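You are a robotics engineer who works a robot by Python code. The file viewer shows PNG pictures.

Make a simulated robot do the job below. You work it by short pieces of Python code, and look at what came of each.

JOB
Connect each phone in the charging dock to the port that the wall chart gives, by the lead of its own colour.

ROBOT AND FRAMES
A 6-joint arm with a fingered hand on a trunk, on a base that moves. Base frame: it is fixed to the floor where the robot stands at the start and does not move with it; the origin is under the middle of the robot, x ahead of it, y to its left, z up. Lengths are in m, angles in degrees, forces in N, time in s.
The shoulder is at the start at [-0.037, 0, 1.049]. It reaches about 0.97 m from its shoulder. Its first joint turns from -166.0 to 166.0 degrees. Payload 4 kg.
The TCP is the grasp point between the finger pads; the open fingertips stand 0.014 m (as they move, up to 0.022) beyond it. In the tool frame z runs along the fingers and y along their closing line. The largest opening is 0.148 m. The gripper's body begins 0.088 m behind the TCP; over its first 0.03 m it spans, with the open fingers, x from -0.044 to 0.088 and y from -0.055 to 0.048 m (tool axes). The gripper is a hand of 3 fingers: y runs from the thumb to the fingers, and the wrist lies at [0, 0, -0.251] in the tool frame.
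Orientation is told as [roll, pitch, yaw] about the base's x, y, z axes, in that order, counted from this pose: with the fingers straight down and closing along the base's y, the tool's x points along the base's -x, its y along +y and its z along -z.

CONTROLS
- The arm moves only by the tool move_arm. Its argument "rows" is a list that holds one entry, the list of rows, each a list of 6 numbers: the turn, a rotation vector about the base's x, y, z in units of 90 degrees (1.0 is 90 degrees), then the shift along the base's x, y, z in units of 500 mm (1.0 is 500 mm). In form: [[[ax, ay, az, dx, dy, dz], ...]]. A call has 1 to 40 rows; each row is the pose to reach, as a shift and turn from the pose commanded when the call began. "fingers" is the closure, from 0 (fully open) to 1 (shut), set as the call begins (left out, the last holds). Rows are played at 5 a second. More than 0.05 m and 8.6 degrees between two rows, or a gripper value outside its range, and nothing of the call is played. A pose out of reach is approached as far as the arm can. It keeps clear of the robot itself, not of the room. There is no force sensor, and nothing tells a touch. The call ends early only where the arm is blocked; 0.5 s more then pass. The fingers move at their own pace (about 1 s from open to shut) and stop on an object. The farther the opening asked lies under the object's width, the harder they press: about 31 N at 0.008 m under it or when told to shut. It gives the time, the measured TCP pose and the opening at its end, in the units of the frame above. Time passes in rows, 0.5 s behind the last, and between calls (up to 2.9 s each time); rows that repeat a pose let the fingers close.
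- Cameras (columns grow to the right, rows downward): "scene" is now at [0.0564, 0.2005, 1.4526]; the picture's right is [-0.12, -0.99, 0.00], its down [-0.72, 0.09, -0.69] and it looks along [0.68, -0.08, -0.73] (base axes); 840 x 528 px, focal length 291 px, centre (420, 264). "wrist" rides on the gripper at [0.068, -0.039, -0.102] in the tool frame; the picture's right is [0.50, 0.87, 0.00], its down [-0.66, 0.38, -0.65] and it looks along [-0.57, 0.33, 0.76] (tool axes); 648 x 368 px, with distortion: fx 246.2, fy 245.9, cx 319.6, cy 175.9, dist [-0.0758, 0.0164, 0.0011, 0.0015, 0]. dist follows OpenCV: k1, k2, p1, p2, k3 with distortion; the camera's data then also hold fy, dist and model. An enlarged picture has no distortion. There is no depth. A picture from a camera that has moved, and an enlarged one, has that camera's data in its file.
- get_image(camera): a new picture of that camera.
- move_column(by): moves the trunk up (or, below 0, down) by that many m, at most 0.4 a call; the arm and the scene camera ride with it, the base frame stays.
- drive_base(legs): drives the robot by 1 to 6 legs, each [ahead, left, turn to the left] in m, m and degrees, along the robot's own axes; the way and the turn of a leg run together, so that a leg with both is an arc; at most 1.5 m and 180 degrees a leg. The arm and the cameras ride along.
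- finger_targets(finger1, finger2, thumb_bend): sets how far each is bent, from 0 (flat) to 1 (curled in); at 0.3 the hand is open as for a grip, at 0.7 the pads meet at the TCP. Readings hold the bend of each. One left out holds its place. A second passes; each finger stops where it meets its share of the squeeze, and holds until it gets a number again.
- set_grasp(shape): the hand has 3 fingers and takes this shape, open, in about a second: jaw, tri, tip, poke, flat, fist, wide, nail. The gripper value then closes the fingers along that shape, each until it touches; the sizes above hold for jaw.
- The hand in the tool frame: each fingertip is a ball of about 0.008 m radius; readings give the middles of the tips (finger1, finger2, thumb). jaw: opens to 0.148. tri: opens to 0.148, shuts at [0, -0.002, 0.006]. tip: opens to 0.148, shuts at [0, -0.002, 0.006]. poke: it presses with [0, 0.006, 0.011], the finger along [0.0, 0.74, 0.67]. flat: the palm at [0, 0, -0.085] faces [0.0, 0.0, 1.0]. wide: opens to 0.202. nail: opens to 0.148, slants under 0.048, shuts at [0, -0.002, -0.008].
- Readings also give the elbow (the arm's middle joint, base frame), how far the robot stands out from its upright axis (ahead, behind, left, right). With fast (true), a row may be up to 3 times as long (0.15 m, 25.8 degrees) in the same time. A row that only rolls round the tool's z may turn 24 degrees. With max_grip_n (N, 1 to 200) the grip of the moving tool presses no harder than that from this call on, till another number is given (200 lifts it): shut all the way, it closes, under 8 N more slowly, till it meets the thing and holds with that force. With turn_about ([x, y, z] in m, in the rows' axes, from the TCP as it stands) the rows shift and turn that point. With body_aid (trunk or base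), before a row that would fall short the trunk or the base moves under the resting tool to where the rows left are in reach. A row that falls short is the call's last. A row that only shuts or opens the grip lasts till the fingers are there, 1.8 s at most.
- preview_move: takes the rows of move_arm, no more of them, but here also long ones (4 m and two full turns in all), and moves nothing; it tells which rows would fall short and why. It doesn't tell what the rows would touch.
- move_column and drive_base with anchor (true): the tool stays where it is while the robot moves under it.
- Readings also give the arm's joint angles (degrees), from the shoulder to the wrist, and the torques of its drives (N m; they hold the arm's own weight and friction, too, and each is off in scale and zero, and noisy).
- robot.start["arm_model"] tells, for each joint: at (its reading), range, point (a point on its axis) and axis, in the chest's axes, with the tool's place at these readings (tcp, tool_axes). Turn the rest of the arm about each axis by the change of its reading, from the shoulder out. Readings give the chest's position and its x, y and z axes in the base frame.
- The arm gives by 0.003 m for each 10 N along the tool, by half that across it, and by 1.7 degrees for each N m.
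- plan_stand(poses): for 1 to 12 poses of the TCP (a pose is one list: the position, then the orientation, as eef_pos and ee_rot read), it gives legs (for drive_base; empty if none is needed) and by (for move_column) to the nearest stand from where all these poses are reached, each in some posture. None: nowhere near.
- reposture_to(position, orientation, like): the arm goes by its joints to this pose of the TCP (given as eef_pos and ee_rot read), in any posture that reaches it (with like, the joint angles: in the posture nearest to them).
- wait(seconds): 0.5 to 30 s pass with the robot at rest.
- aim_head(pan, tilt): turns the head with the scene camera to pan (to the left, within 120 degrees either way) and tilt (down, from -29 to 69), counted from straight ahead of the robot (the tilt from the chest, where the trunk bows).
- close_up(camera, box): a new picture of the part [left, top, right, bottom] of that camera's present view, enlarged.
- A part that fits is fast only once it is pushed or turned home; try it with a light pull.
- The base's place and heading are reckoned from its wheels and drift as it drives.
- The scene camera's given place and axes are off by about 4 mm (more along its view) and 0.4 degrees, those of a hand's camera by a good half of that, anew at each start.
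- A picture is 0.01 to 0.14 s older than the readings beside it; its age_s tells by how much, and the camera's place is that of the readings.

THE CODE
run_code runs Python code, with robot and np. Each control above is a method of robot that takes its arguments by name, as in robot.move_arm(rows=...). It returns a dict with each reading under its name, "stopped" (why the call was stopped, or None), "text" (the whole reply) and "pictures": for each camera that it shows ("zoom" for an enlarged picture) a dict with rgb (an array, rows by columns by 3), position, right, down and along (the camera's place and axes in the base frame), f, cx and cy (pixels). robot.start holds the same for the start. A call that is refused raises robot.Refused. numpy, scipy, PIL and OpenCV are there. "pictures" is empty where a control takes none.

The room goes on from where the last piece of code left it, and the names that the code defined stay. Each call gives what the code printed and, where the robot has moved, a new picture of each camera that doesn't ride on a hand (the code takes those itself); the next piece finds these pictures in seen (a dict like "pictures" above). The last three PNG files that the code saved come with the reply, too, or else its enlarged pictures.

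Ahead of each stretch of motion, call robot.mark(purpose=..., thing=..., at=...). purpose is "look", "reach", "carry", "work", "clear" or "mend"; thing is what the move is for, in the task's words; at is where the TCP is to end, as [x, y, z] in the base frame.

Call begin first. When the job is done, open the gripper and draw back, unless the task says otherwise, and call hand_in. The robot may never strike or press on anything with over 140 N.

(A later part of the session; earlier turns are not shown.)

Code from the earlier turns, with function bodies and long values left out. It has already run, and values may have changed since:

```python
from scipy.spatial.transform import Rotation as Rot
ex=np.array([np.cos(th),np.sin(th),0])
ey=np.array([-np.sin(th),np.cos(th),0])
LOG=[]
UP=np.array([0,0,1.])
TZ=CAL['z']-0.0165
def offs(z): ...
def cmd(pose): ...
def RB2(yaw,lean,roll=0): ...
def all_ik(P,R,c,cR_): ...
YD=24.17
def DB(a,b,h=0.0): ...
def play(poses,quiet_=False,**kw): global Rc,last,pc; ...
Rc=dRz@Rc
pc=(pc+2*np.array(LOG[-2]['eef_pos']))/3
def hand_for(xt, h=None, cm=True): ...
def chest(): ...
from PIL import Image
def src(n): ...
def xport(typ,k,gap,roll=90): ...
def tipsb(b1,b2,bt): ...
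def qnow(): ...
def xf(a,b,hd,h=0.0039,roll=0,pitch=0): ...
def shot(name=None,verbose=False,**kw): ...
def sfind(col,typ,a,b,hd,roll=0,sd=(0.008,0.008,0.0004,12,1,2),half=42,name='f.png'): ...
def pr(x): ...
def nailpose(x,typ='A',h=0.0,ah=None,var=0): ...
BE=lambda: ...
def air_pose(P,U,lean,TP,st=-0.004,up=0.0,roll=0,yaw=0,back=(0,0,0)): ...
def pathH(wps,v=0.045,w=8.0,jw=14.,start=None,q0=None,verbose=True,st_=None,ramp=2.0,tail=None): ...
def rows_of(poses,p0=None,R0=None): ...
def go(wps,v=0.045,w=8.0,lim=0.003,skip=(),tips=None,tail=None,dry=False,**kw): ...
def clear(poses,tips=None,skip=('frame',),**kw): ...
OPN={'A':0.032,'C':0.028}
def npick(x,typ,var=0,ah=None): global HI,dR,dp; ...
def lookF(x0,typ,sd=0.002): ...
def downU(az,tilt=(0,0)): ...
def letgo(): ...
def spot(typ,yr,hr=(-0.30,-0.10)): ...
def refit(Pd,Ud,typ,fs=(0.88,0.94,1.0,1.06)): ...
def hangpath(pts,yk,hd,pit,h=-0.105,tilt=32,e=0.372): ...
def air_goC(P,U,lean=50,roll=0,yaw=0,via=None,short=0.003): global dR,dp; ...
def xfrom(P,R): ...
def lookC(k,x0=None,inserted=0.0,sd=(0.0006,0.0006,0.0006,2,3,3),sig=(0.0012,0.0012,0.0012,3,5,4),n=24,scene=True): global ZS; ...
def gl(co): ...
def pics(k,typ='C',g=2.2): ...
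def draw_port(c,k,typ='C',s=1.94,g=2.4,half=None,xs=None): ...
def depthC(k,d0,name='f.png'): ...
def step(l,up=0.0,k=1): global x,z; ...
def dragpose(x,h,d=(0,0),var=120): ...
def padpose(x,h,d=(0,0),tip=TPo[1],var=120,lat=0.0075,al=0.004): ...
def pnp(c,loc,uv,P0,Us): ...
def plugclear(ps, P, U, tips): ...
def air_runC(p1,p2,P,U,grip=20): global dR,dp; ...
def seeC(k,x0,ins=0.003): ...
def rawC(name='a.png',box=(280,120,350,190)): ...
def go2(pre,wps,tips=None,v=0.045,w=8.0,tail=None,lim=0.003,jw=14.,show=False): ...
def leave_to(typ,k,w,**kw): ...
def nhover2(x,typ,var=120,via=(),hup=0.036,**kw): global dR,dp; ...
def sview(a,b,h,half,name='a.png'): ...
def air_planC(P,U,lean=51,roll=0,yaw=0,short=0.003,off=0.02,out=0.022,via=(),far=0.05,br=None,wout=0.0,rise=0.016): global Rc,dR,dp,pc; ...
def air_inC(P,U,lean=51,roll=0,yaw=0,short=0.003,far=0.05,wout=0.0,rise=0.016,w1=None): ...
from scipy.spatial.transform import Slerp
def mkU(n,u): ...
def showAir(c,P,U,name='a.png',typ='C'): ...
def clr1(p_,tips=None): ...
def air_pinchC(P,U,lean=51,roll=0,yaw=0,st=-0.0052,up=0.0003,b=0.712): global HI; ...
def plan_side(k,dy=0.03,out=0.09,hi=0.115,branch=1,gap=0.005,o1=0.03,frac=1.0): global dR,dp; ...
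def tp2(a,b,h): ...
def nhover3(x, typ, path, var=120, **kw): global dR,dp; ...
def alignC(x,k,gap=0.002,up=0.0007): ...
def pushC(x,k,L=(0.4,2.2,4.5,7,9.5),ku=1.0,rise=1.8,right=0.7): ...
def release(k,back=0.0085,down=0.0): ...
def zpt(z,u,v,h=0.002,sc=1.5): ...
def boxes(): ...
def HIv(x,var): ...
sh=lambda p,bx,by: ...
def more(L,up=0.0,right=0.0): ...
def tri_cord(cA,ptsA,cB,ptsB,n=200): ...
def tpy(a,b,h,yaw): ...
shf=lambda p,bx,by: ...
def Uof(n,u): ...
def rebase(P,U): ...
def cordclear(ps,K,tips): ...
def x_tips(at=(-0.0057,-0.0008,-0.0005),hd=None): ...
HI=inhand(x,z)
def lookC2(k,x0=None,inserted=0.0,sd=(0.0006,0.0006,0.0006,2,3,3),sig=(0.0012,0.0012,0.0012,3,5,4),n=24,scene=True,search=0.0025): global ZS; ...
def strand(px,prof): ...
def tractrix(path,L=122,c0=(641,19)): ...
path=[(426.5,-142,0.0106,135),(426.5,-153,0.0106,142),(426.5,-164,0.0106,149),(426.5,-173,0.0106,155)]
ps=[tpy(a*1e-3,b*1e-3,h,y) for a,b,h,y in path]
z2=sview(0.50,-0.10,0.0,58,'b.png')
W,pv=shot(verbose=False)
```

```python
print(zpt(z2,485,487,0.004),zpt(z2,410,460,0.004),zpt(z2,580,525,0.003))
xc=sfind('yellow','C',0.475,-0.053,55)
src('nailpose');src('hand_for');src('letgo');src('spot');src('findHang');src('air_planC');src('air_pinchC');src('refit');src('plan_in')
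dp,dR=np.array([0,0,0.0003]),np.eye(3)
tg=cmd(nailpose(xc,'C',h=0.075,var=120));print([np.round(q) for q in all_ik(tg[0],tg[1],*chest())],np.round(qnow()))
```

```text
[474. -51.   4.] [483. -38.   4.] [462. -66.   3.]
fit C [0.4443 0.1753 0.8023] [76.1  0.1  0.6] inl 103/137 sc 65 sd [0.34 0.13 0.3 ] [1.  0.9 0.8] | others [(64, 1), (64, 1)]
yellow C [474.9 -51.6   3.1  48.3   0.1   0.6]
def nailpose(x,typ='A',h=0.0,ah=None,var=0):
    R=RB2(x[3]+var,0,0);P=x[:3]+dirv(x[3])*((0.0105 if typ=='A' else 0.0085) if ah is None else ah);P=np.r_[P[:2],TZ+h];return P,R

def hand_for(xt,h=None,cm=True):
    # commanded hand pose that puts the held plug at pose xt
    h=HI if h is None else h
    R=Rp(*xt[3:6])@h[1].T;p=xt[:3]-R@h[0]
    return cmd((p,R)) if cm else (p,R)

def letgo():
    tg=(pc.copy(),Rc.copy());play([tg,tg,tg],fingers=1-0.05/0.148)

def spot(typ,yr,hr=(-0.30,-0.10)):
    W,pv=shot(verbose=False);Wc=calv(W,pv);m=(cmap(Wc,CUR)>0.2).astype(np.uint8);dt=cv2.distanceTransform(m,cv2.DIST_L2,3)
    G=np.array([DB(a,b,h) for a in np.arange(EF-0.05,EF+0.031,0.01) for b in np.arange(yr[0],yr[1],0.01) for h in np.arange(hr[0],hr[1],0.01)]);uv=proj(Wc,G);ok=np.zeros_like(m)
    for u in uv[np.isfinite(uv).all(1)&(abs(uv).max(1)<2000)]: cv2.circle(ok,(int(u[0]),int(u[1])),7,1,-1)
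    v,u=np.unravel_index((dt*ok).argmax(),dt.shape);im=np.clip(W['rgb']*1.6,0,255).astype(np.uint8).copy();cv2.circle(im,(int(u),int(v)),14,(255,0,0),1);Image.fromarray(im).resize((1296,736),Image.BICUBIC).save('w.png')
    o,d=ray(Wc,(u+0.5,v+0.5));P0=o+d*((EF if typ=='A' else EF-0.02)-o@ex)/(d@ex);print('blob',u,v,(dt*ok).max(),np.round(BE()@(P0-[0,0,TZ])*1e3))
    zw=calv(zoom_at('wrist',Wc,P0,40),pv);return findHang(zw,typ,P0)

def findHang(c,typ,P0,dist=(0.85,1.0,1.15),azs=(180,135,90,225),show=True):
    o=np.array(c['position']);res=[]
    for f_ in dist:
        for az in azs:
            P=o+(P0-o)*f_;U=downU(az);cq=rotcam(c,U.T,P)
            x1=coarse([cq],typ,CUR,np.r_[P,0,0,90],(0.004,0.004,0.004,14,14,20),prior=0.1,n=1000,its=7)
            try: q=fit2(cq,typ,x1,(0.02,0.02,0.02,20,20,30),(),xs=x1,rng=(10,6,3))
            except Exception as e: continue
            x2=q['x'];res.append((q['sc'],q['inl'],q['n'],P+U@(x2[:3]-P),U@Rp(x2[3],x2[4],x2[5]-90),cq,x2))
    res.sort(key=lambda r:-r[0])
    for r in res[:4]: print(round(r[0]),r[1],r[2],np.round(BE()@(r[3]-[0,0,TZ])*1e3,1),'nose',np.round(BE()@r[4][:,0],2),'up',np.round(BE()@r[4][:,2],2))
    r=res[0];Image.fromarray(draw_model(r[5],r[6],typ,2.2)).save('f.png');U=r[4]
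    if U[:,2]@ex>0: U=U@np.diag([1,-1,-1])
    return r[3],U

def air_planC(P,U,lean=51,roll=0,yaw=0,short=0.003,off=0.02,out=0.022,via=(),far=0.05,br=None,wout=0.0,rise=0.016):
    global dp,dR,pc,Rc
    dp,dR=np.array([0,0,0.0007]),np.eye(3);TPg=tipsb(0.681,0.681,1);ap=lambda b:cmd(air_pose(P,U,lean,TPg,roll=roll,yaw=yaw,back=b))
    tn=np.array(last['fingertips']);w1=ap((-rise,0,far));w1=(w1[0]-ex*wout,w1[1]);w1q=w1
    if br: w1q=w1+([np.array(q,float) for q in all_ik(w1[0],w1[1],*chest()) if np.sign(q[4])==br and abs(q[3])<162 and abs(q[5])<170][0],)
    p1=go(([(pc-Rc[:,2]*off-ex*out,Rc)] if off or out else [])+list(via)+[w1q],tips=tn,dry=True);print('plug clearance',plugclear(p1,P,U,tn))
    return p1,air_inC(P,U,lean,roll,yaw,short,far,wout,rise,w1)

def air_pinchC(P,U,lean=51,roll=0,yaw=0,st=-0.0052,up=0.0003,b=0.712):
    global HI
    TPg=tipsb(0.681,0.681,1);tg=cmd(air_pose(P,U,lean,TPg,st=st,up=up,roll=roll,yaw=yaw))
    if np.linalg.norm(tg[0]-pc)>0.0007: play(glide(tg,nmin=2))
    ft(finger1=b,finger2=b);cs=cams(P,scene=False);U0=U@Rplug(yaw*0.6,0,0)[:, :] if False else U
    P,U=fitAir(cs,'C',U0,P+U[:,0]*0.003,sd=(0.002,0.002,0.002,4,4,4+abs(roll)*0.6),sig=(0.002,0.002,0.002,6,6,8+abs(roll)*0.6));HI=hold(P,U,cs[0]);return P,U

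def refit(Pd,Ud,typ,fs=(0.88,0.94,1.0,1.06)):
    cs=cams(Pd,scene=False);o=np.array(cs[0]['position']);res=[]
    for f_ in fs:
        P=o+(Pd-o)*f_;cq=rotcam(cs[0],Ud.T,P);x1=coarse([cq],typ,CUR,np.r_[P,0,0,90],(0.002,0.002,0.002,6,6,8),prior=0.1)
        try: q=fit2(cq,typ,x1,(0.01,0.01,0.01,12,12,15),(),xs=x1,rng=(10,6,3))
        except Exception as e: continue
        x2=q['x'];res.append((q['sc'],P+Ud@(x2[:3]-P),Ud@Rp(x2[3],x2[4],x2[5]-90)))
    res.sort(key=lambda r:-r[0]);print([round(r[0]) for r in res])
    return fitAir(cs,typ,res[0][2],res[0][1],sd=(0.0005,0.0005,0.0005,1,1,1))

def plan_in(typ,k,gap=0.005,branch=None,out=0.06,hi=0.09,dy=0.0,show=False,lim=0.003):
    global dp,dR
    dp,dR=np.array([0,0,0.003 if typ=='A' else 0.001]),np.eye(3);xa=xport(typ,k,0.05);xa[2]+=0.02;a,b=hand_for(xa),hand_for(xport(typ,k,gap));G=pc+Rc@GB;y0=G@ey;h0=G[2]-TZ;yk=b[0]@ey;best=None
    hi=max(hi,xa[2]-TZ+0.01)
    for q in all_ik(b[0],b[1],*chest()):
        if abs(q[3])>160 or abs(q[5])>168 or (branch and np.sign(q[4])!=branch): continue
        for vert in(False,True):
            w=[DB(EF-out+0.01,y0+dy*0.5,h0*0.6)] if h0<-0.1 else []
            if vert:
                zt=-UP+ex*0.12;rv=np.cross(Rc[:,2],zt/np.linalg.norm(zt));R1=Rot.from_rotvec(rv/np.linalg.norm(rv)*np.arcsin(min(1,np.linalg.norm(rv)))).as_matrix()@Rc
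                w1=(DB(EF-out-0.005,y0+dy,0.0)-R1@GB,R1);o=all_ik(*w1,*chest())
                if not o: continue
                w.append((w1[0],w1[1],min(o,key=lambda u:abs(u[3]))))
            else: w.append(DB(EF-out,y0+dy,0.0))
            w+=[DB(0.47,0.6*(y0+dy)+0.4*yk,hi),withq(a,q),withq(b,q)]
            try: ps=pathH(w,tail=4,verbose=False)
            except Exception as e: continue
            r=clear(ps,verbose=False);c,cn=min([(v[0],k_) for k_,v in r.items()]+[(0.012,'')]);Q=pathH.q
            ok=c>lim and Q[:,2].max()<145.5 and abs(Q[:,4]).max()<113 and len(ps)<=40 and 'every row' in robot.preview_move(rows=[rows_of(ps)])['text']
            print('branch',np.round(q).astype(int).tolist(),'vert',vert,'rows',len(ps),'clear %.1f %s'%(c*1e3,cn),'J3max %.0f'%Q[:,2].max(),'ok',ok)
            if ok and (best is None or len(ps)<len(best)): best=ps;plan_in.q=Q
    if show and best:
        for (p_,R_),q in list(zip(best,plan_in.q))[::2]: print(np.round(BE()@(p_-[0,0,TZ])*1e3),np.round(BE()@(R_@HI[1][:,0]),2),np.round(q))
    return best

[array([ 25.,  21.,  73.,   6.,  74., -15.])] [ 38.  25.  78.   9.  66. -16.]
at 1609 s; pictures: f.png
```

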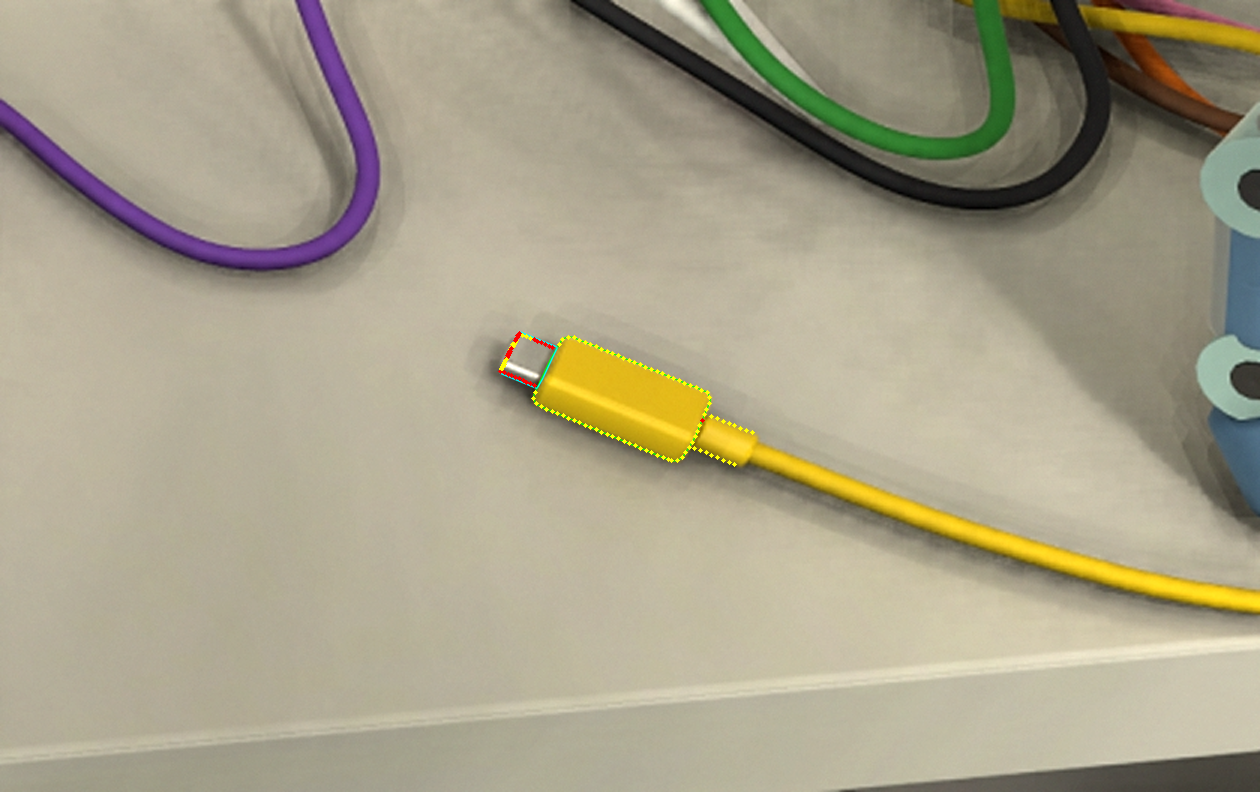

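```python
tg=cmd(nailpose(xc,'C',h=0.019,var=120))
robot.mark(purpose='reach',thing='yellow lead, phone plug',at=tg[0].tolist())
sl=Slerp([0,1],Rot.from_matrix([Rc,tg[1]]))
p0=pc.copy()
play([(p0+(ex*a+ey*b+UP*h)*1e-3,sl(f).as_matrix()) for a,b,h,f in[(2,2,4,0),(5,6,14,0.1),(9,14,30,0.45),(12,25,42,0.8),(14,32,46,1)]])
xc2=sfind('yellow','C',xc[:3]@ex,xc[:3]@ey,xc[3]-YD)
print(np.round(BE()@(pc-[0,0,TZ])*1e3))
```

```text
t 1610.4 tips [[15.2, 9.2, 6.1], [-13.6, 9.1, 5.6], [0.2, 28.5, -38.0]] q [35, 22, 75, 8, 72, -25] tq [2.71, -21.14, -7.31, 0.11, 0.13, 0.14] err [ 0.4 -0.1  0.2]
fit C [0.4341 0.187  0.8021] [100.3   0.3   0.2] inl 97/132 sc 63 sd [0.33 0.12 0.3 ] [0.7 0.6 0.9] | others [(62, 0), (62, 0)]
yellow C [471.3 -36.5   2.9  72.6   0.3   0.2]
[ 440. -126.   63.]
at 1610 s; pictures: scene, f.png
```

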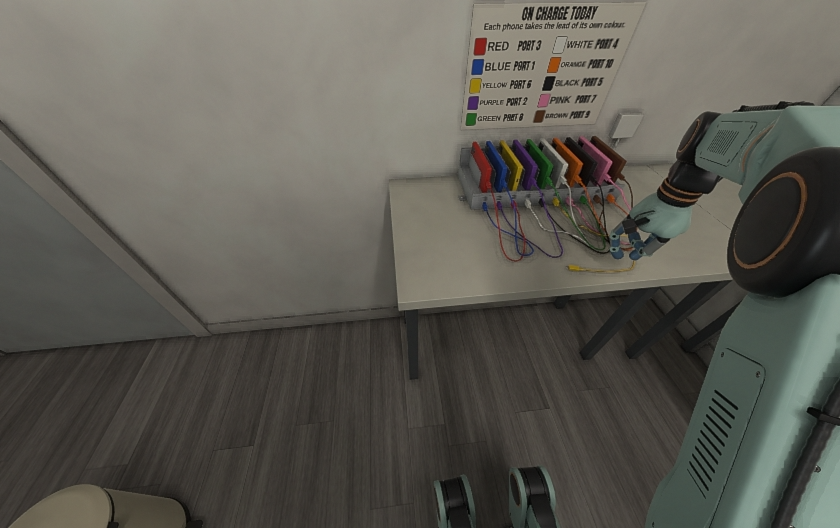

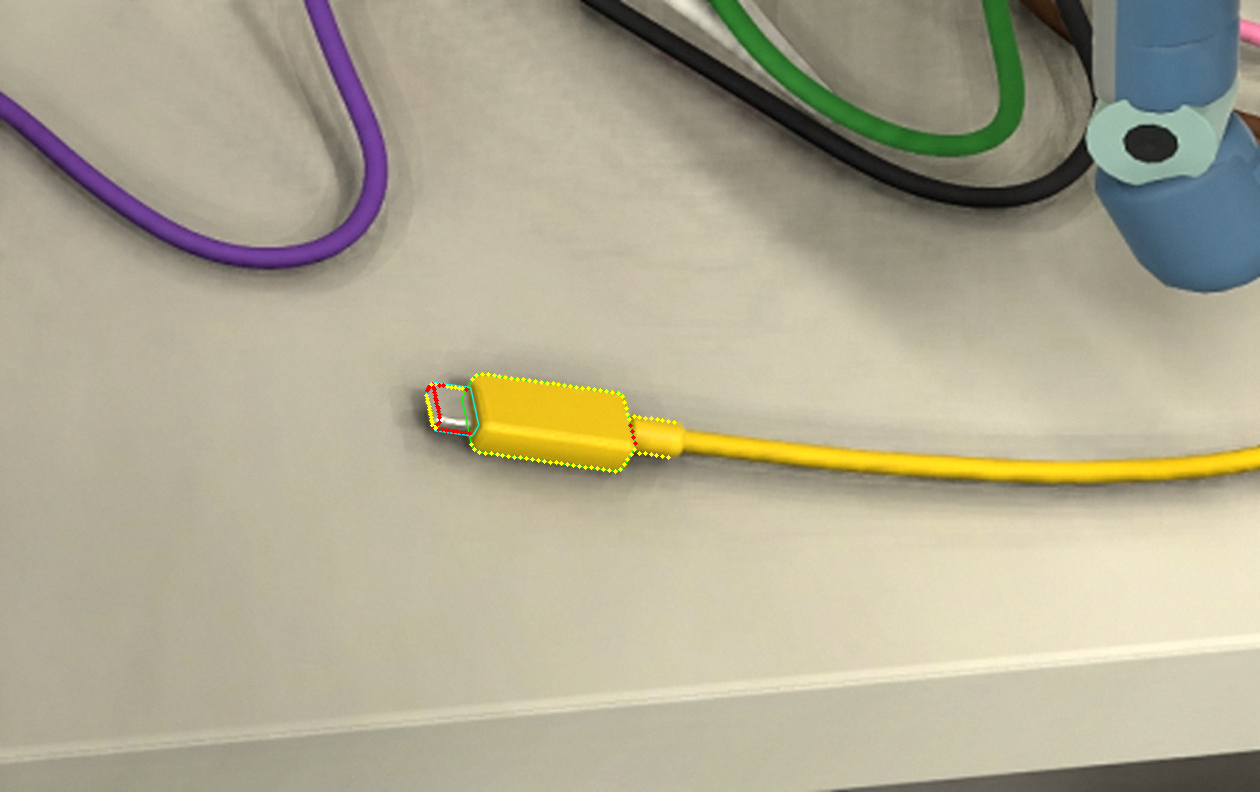

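```python
xc=xc2
dp,dR=np.array([0,0,0.0003]),np.eye(3)
tg=cmd(nailpose(xc,'C',h=0.019,var=120));robot.mark(purpose='reach',thing='yellow lead, phone plug',at=tg[0].tolist())
last=robot.set_grasp(shape='nail')
sl=Slerp([0,1],Rot.from_matrix([Rc,tg[1]]))
ps=[(DB(a,b,h),sl(f).as_matrix()) for a,b,h,f in[(0.443,-0.117,0.064,0.12),(0.450,-0.096,0.063,0.38),(0.459,-0.070,0.060,0.65),(0.467,-0.047,0.054,0.88),(0.472,-0.033,0.044,1)]]+[cmd(nailpose(xc,'C',h=h,var=120)) for h in(0.032,0.023)]+[tg]
assert 'every row' in robot.preview_move(rows=[rows_of(ps)])['text']
play(ps,fingers=1-OPN['C']/0.148,max_grip_n=200)
x,z=lookF(xc,'C');pr(x);dp,dR=offs(z);print(dp)
```

```text
t 1613.8 tips [[18.8, 11.5, -8.4], [-19.7, 11.0, -8.0], [-0.2, -27.4, -8.5]] q [23, 21, 82, 6, 64, -38] tq [2.06, -20.52, -7.46, 0.06, 0.01, 0.16] err [-0.4  0.3  1.7]
no ports in view
fitJ C [471.34 -36.91   3.54] [72.9  0.2  0.2] inl ['110/152'] sd [0.06 0.05 0.09] [0.3 0.4 0.3]
  plug frame: L [ -1.5 -19.6  23. ] R [32.2 -1.  23.4] heights L,R [26.5 27. ] hand [-139.7   -0.2   -0.2]
  tips (along,left,up) F1,F2,T [[32.2, -1.1, 23.4], [-1.5, -19.7, 23.0], [-3.5, 23.4, 23.4]] heights [27.  26.5 26.9] handB [-167.4   -0.2   -0.2]
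plug [471.3 -36.9   3.5  72.9   0.2   0.2] bend [0.68, 0.68, 0.51]
[-0.0003 -0.0014  0.0008]
at 1614 s; pictures: scene, w.png, f.png
```

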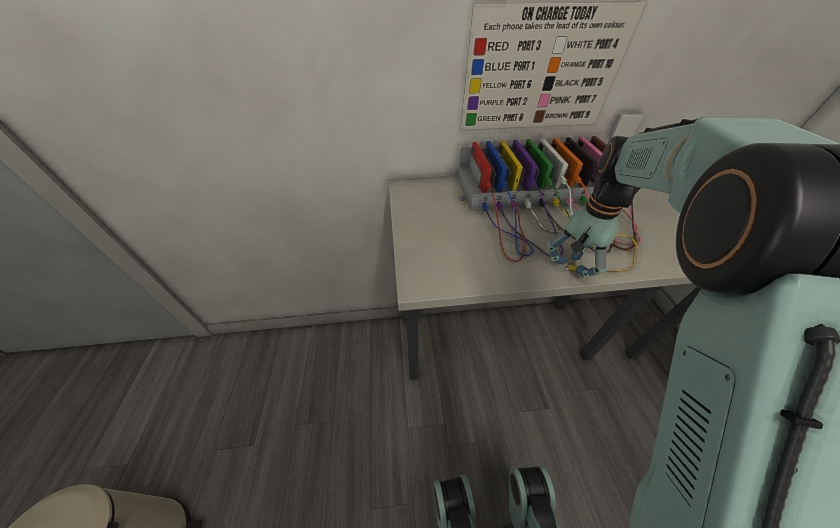

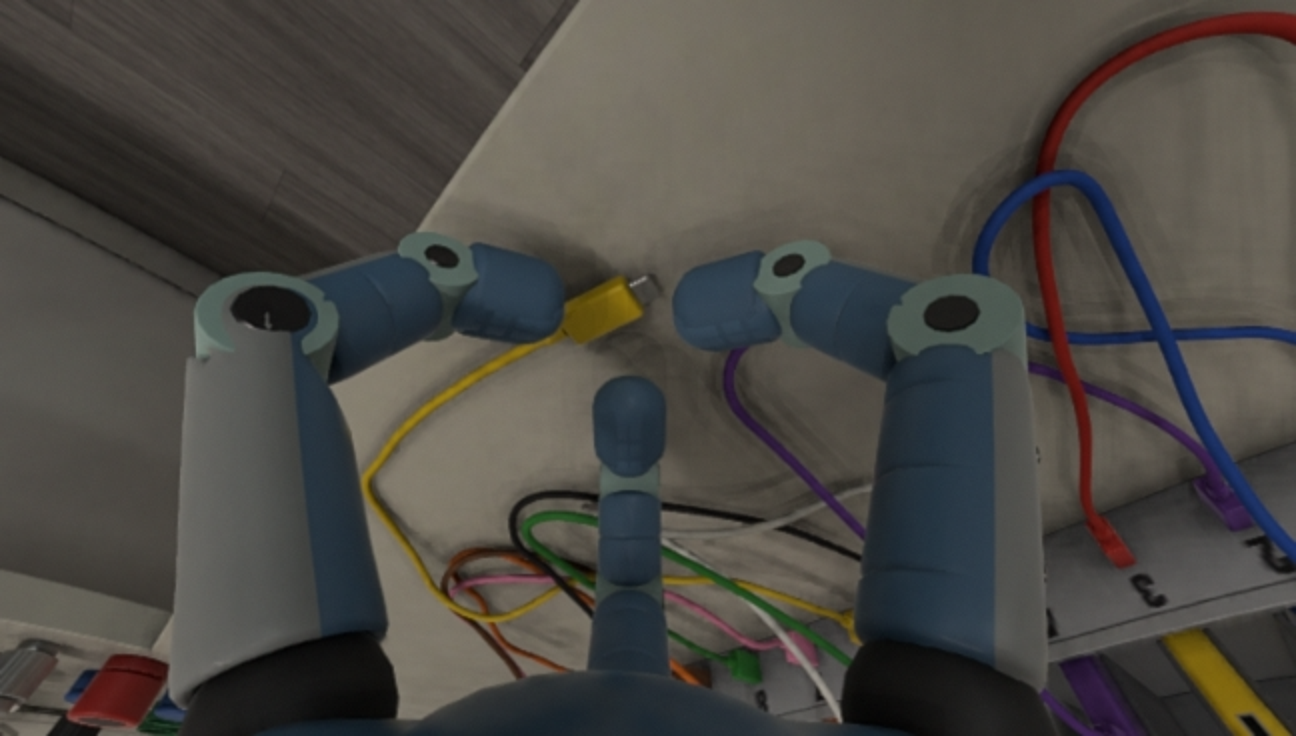

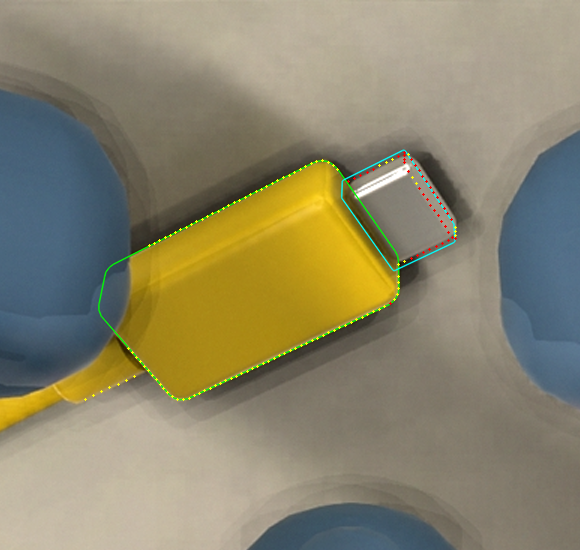

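```python
dp[2]=min(dp[2],-0.0002)
x,z=npick(x,'C',var=120);pit=x[4]
z2=sview(0.50,-0.13,0.0,58,'b.png')
```

```text
t 1615.0 tips [[16.5, 10.6, -7.6], [-17.2, 10.1, -8.3], [0.7, -19.4, -9.0]] q [23, 22, 84, 6, 62, -38] tq [2.59, -20.81, -6.68, 0.05, -0.04, 0.1] err [ 0.8 -1.5  0.9]
t 1616.3 tips [[10.7, 7.5, -9.2], [-12.1, 8.7, -7.8], [-0.5, -14.4, -8.4]] q [23, 22, 84, 6, 62, -38] tq [2.47, -20.12, -6.76, 0.0, 0.14, 0.12] err [-1.3  0.6  0.4]
t 1617.3 tips [[10.7, 7.5, -9.2], [-12.5, 6.7, -8.1], [-0.5, -14.4, -8.4]] q [23, 21, 82, 6, 64, -38] tq [2.52, -20.69, -7.64, 0.14, 0.1, 0.06] err [-0.4  0.1  0.3]
no ports in view
fitJ C [469.95 -39.3   20.71] [72.3 -3.2  1.7] inl ['49/50'] sd [0.53 0.27 0.69] [0.7 1.2 1.6]
  plug frame: L [  2.8 -11.6   6.4] R [23.1 -0.4  8.3] heights L,R [26.6 27.7] hand [-139.3   -0.     0.1]
  tips (along,left,up) F1,F2,T [[23.1, -0.6, 8.3], [2.8, -11.8, 6.1], [2.4, 12.5, 6.3]] heights [27.7 26.6 26.9] handB [-167.1   -0.     0.1]
plug [469.9 -39.3  20.7  72.3  -3.2   1.7] bend [0.73, 0.72, 0.59]
at 1617 s; pictures: scene, w.png, f.png, b.png
```

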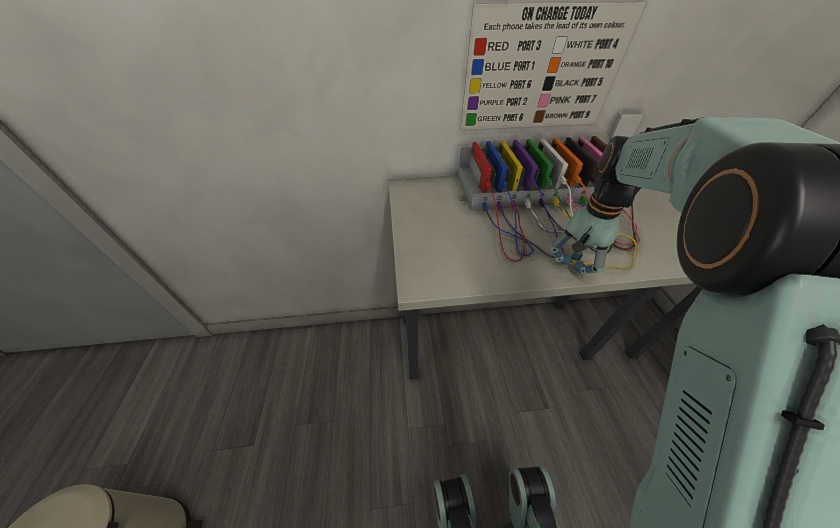

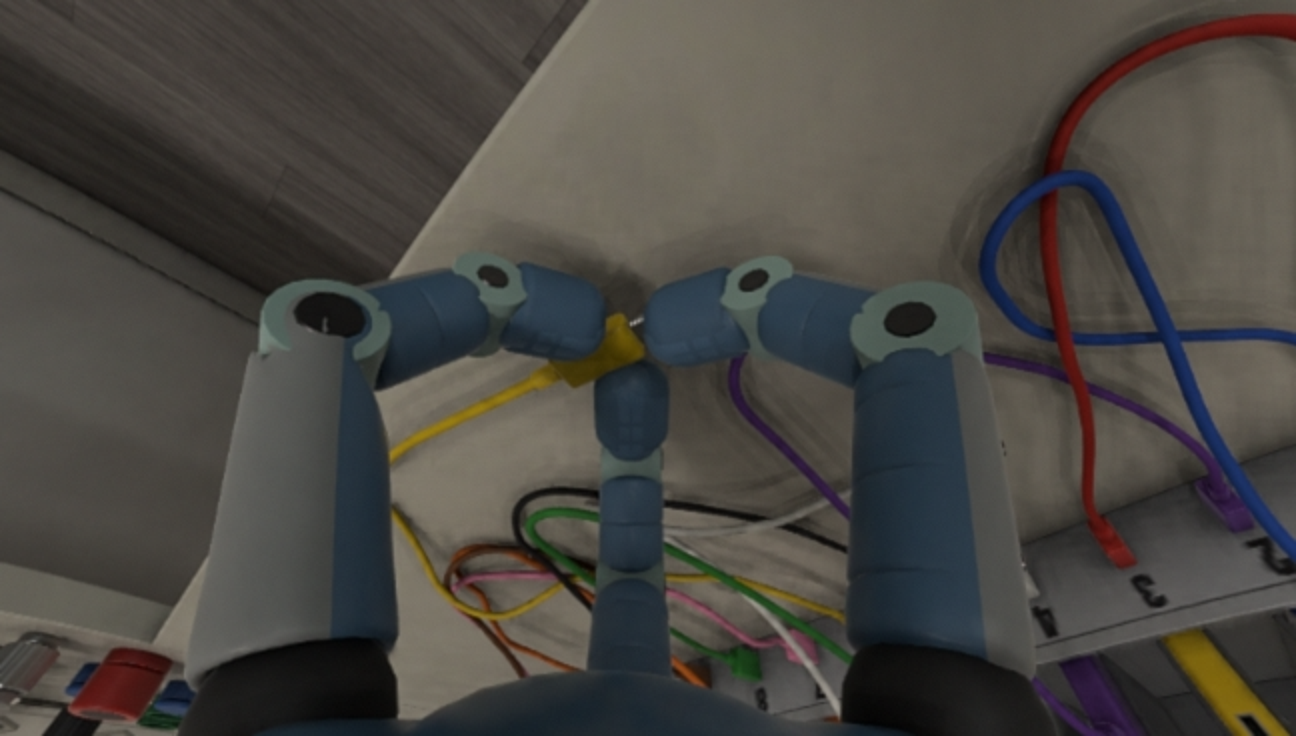

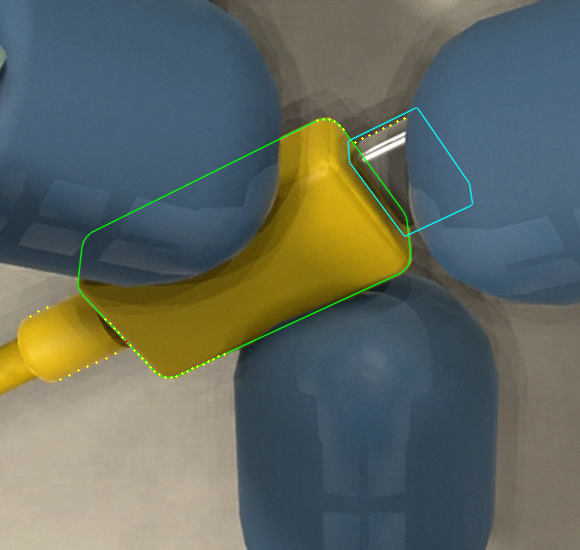

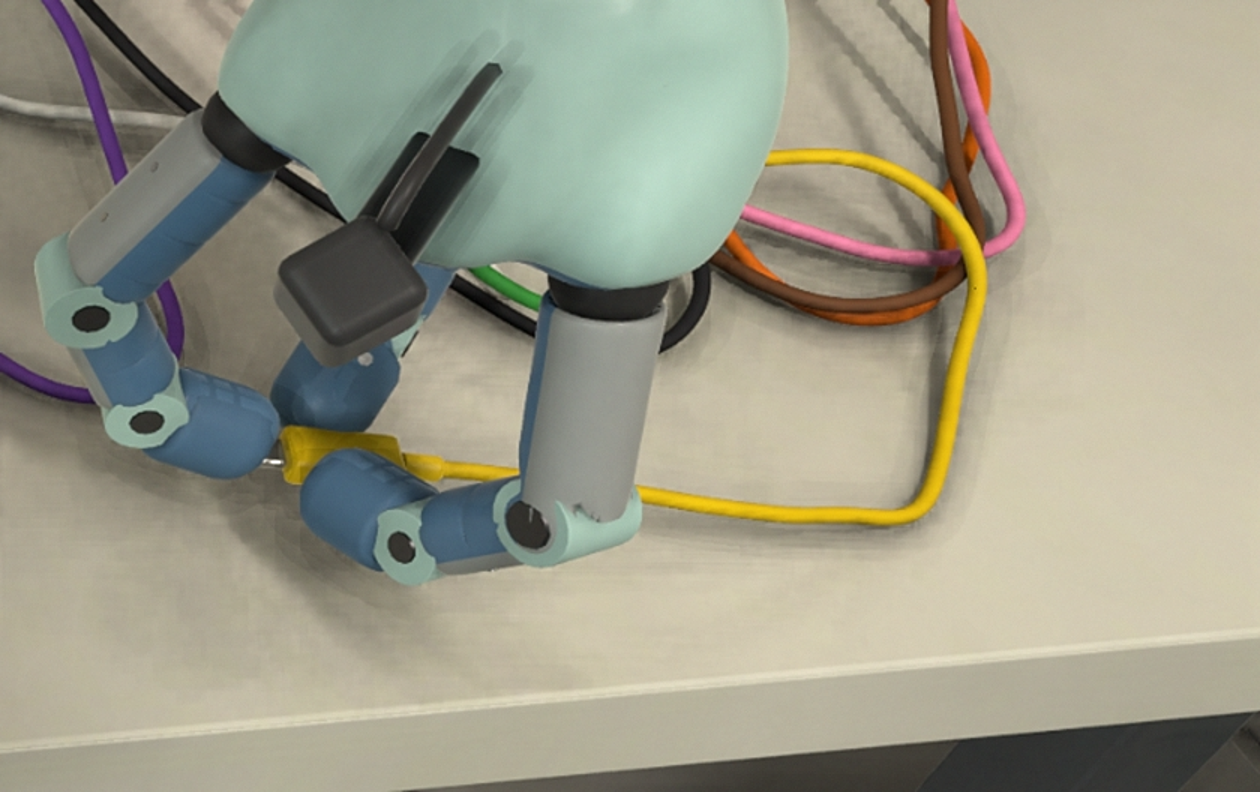

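```python
HIn=HI
print([zpt(z2,*p,h=h).tolist() for p,h in[((700,503),0.008),((915,515),0.003),((950,420),0.003),((975,280),0.008),((900,178),0.012),((790,157),0.012)]])
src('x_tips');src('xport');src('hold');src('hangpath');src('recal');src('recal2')
for lean in(47,50,53):
    for g in(0.025,0.005,-0.007):
        R=RB2(YD,lean,0);p=xport('C',3,g)[:3]-ex*0.005-R@np.array([0,0.0045,0.006])
        print(lean,g,[np.round(q).astype(int).tolist() for q in all_ik(p,R,*chest())])
print([j['range'] for j in robot.start['arm_model']['joints']] if 'joints' in robot.start['arm_model'] else robot.start['arm_model'].keys())
```

```text
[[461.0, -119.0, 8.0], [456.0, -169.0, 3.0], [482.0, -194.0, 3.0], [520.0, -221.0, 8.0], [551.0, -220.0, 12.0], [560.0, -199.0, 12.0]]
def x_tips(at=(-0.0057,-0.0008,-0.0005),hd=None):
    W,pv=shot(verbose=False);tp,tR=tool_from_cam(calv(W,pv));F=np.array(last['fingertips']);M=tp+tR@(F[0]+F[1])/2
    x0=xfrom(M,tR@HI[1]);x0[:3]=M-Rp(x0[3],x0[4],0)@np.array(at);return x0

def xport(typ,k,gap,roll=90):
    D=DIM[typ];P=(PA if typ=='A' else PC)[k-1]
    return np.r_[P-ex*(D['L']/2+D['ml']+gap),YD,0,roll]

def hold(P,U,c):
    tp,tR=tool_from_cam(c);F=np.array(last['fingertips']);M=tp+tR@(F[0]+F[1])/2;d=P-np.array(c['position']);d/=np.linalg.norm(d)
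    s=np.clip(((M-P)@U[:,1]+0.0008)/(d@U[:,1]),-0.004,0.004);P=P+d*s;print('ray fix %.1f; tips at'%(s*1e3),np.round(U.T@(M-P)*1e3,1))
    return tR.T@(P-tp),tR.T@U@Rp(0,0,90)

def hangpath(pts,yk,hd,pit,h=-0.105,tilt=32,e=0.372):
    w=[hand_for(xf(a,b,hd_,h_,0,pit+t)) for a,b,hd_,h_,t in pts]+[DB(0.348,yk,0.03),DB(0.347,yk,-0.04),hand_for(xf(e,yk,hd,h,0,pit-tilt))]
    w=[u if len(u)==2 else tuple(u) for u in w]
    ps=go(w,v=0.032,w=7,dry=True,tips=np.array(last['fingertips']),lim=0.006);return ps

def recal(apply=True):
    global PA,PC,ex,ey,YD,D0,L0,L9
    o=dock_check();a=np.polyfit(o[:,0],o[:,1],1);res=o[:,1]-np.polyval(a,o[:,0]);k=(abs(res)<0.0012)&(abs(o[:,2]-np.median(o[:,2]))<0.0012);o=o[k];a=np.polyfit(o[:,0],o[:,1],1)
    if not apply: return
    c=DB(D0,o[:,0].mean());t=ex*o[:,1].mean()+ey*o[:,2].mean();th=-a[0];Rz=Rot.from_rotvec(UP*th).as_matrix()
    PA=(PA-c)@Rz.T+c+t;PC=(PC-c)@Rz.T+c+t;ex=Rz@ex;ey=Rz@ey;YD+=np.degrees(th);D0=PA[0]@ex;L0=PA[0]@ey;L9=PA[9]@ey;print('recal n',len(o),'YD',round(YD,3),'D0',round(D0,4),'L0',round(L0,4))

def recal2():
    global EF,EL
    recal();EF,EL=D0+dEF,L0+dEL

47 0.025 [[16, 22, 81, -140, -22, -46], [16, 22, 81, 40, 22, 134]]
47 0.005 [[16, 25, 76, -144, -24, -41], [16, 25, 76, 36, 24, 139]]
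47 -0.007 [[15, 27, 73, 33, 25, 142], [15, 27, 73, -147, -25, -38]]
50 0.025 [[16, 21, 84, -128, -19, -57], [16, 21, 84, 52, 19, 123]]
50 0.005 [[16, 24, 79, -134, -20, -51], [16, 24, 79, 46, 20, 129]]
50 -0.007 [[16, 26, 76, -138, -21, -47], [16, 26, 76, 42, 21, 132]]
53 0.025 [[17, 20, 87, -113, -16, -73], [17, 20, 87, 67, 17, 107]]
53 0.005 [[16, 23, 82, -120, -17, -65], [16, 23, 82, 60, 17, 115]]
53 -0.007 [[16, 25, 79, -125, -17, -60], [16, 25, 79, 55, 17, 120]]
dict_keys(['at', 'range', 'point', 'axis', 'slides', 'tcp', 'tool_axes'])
at 1617 s; pictures: none, as the robot has not moved
```

```python
pts=[(0.442,-0.044,87,0.028,0),(0.395,-0.05,106,0.028,-6),(0.360,-0.054,120,0.0,-18),(0.356,-0.056,126,-0.05,-27),(0.366,-0.058,128,-0.10,-32)]
w=[hand_for(xf(a,b,hd,h,0,pit+t)) for a,b,hd,h,t in pts]
ps=go(w,v=0.03,w=7,dry=True,tips=np.array(last['fingertips']))
print(len(ps));print(np.round(pathH.q[::3]))
```

```text
rows 19 way [[23, 21, 82, 6, 65, -38], [26, 16, 90, 7, 61, -56], [27, 8, 103, 3, 52, -75], [26, 1, 121, -6, 30, -81], [24, 4, 131, -42, 10, -49], [22, 13, 134, -128, 13, 37]] J2min 1 J3 82 134 |J5|min 10
clearance all > 12 mm
19
[[  24.   20.   83.    6.   64.  -40.]
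 [  26.   14.   93.    7.   59.  -62.]
 [  27.    4.  110.    1.   45.  -78.]
 [  25.    2.  127.  -20.   19.  -71.]
 [  23.    7.  132.  -61.   11.  -31.]
 [  21.   11.  133. -102.   11.    9.]
 [  22.   13.  134. -128.   13.   37.]]
at 1617 s; pictures: scene
```

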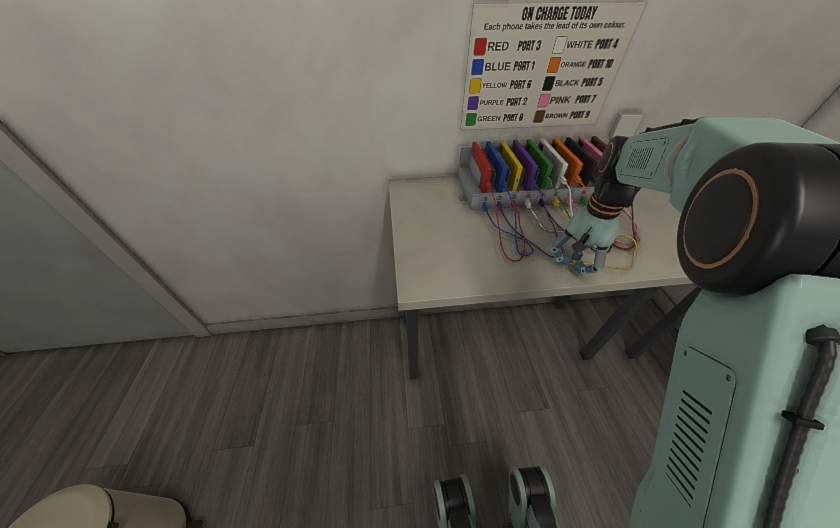

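```python
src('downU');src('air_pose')
TPg=tipsb(0.681,0.681,1)
for az in(150,180,210):
    U=downU(az);P=DB(0.40,-0.125,-0.125);p=air_pose(P,U,52,TPg,back=(-0.006,0,0.045));print(az,np.round(BE()@p[1][:,2],2),[np.round(q).astype(int).tolist() for q in all_ik(p[0],p[1],*chest())])
for hd,t,y in[(128,-32,-0.058),(122,-28,-0.058),(120,-25,-0.05),(116,-30,-0.05),(135,-25,-0.07)]:
    p=hand_for(xf(0.366,y,hd,-0.10,0,pit+t));print(hd,t,[np.round(q).astype(int).tolist() for q in all_ik(p[0],p[1],*chest())])
print([ (np.round(l['joint angles']).astype(int).tolist(),l['t']) for l in LOG[-28:-14]])
```

```text
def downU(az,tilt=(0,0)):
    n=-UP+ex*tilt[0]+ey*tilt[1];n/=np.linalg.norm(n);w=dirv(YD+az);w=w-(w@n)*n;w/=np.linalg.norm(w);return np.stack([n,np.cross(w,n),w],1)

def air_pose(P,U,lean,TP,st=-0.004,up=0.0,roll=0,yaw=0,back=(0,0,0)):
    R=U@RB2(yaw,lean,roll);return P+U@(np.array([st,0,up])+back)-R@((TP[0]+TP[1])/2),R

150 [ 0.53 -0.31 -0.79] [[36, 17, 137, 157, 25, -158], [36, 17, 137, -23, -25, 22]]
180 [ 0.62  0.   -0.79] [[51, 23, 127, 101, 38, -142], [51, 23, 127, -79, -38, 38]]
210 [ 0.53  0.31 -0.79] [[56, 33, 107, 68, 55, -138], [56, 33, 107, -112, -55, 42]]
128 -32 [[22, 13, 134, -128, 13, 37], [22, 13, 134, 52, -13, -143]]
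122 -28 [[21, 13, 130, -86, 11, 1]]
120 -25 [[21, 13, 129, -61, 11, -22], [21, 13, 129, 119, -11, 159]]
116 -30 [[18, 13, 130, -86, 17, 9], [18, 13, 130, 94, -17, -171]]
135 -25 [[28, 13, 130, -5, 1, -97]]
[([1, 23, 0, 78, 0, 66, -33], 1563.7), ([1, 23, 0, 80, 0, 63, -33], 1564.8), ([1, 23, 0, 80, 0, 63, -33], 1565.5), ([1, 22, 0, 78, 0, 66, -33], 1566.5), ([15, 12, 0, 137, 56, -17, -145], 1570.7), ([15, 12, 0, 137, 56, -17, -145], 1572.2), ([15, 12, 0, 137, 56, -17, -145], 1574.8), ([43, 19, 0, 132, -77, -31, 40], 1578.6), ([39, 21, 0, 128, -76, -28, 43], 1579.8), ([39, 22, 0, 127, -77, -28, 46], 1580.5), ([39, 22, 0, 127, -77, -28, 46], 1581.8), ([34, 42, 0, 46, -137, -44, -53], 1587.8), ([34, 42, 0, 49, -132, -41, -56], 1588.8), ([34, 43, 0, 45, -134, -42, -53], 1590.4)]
at 1617 s; pictures: none, as the robot has not moved
```

```python
robot.mark(purpose='carry',thing='yellow lead, hang its phone plug over the table edge for the upright pinch',at=ps[-1][0].tolist())
play(ps)
z2=sview(0.46,-0.11,-0.01,75,'b.png');W,pv=shot(verbose=False);Image.fromarray(np.clip(W['rgb']*1.4,0,255).astype(np.uint8)).resize((1296,736),Image.BICUBIC).save('w.png')
```

```text
t 1621.5 tips [[11.0, 6.0, -7.4], [-12.5, 6.7, -8.1], [0.0, -14.5, -9.8]] q [22, 13, 134, -128, 13, 37] tq [2.24, -15.4, -3.98, -0.04, 0.48, 0.11] err [-0.4 -0.4 -0.6]
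no ports in view
at 1622 s; pictures: scene, b.png, w.png
```

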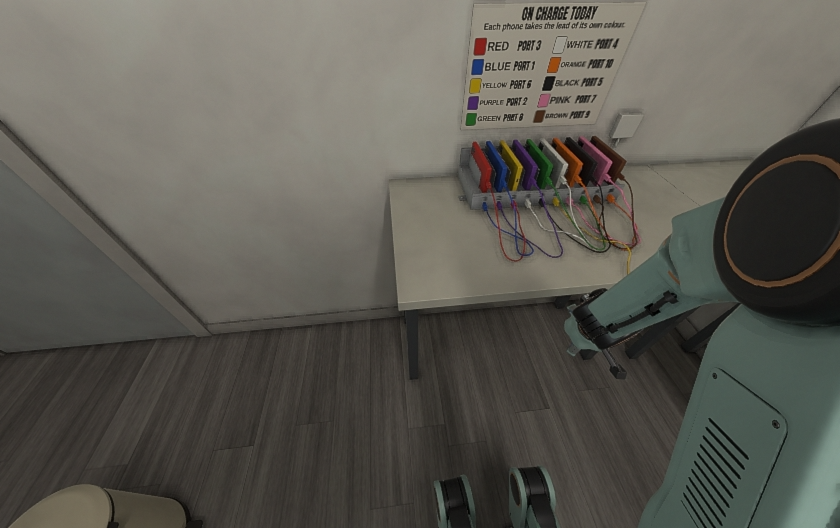

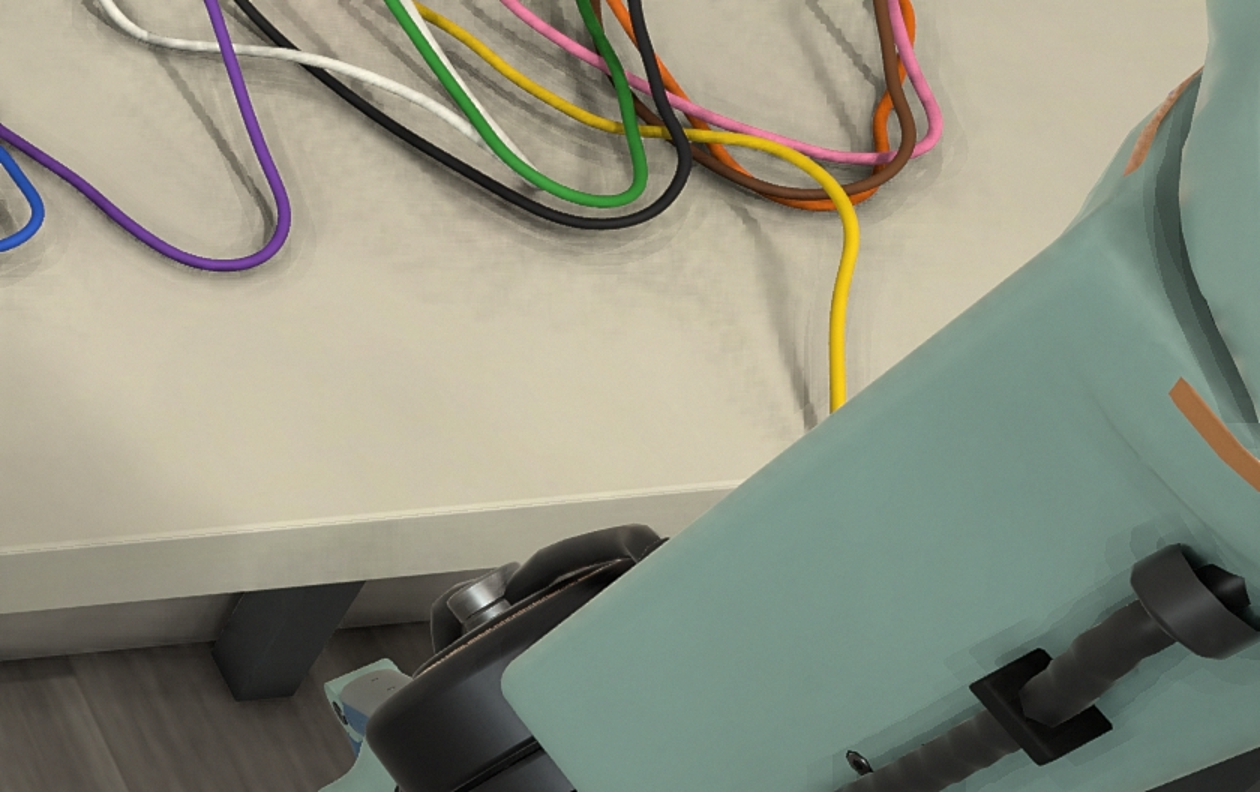

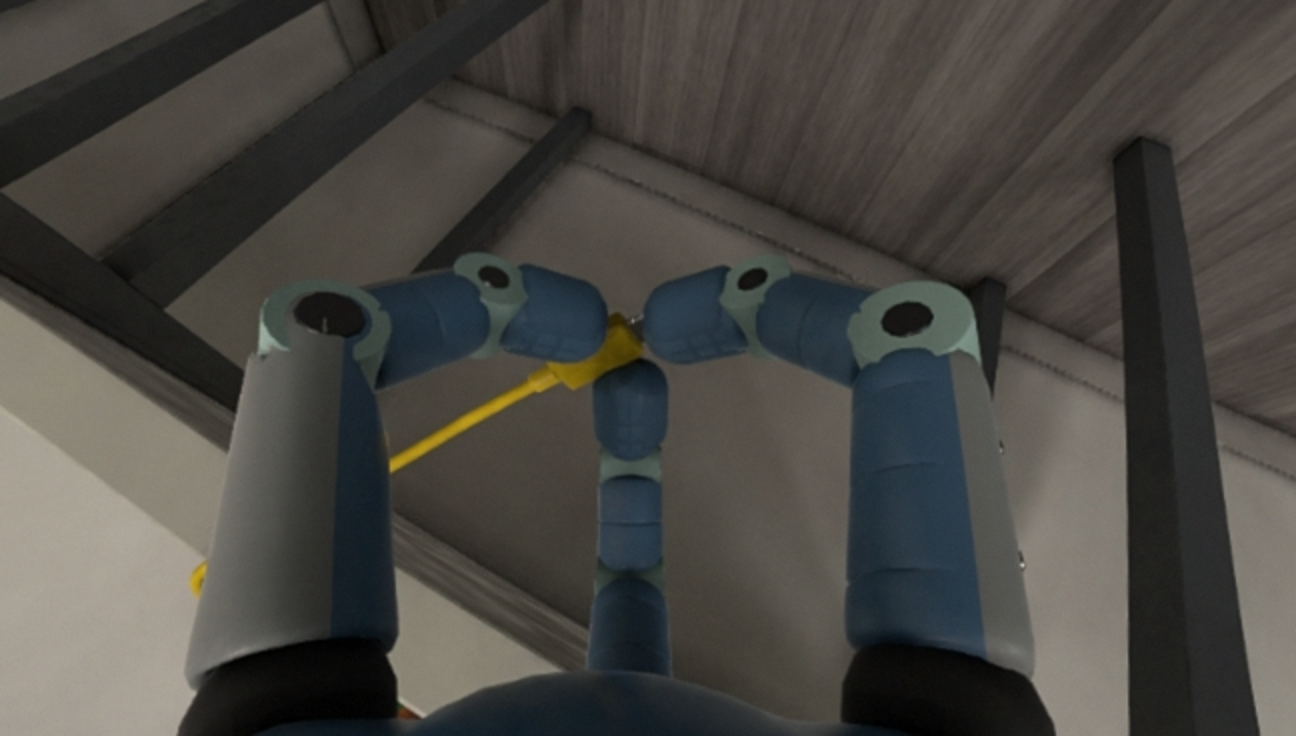

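```python
robot.mark(purpose='clear',thing='yellow lead, let the phone plug hang',at=pc.tolist())
letgo()
try: Pd,Ud=spot('C',(-0.17,-0.05),hr=(-0.17,-0.09))
except Exception as e: print(e)
```

```text
t 1623.1 tips [[29.1, 16.3, -6.8], [-29.4, 15.8, -7.2], [0.2, -32.5, -7.3]] q [22, 13, 134, -128, 13, 37] tq [2.27, -15.0, -4.0, -0.01, 0.41, 0.07] err [-0.4 -0.4 -0.5]
no ports in view
blob 265 117 7.64 [ 399. -114. -148.]
52 120 199 [ 394.7 -123.3 -136.9] nose [-0.09  0.09 -0.99] up [-1.    0.01  0.09]
52 120 200 [ 394.7 -123.3 -136.9] nose [-0.09  0.09 -0.99] up [-1.    0.01  0.09]
50 119 199 [ 394.7 -123.3 -136.9] nose [-0.09  0.09 -0.99] up [-1.    0.01  0.09]
47 118 199 [ 394.8 -123.3 -136.9] nose [-0.09  0.09 -0.99] up [-1.    0.01  0.09]
at 1625 s; pictures: scene, w.png, f.png
```

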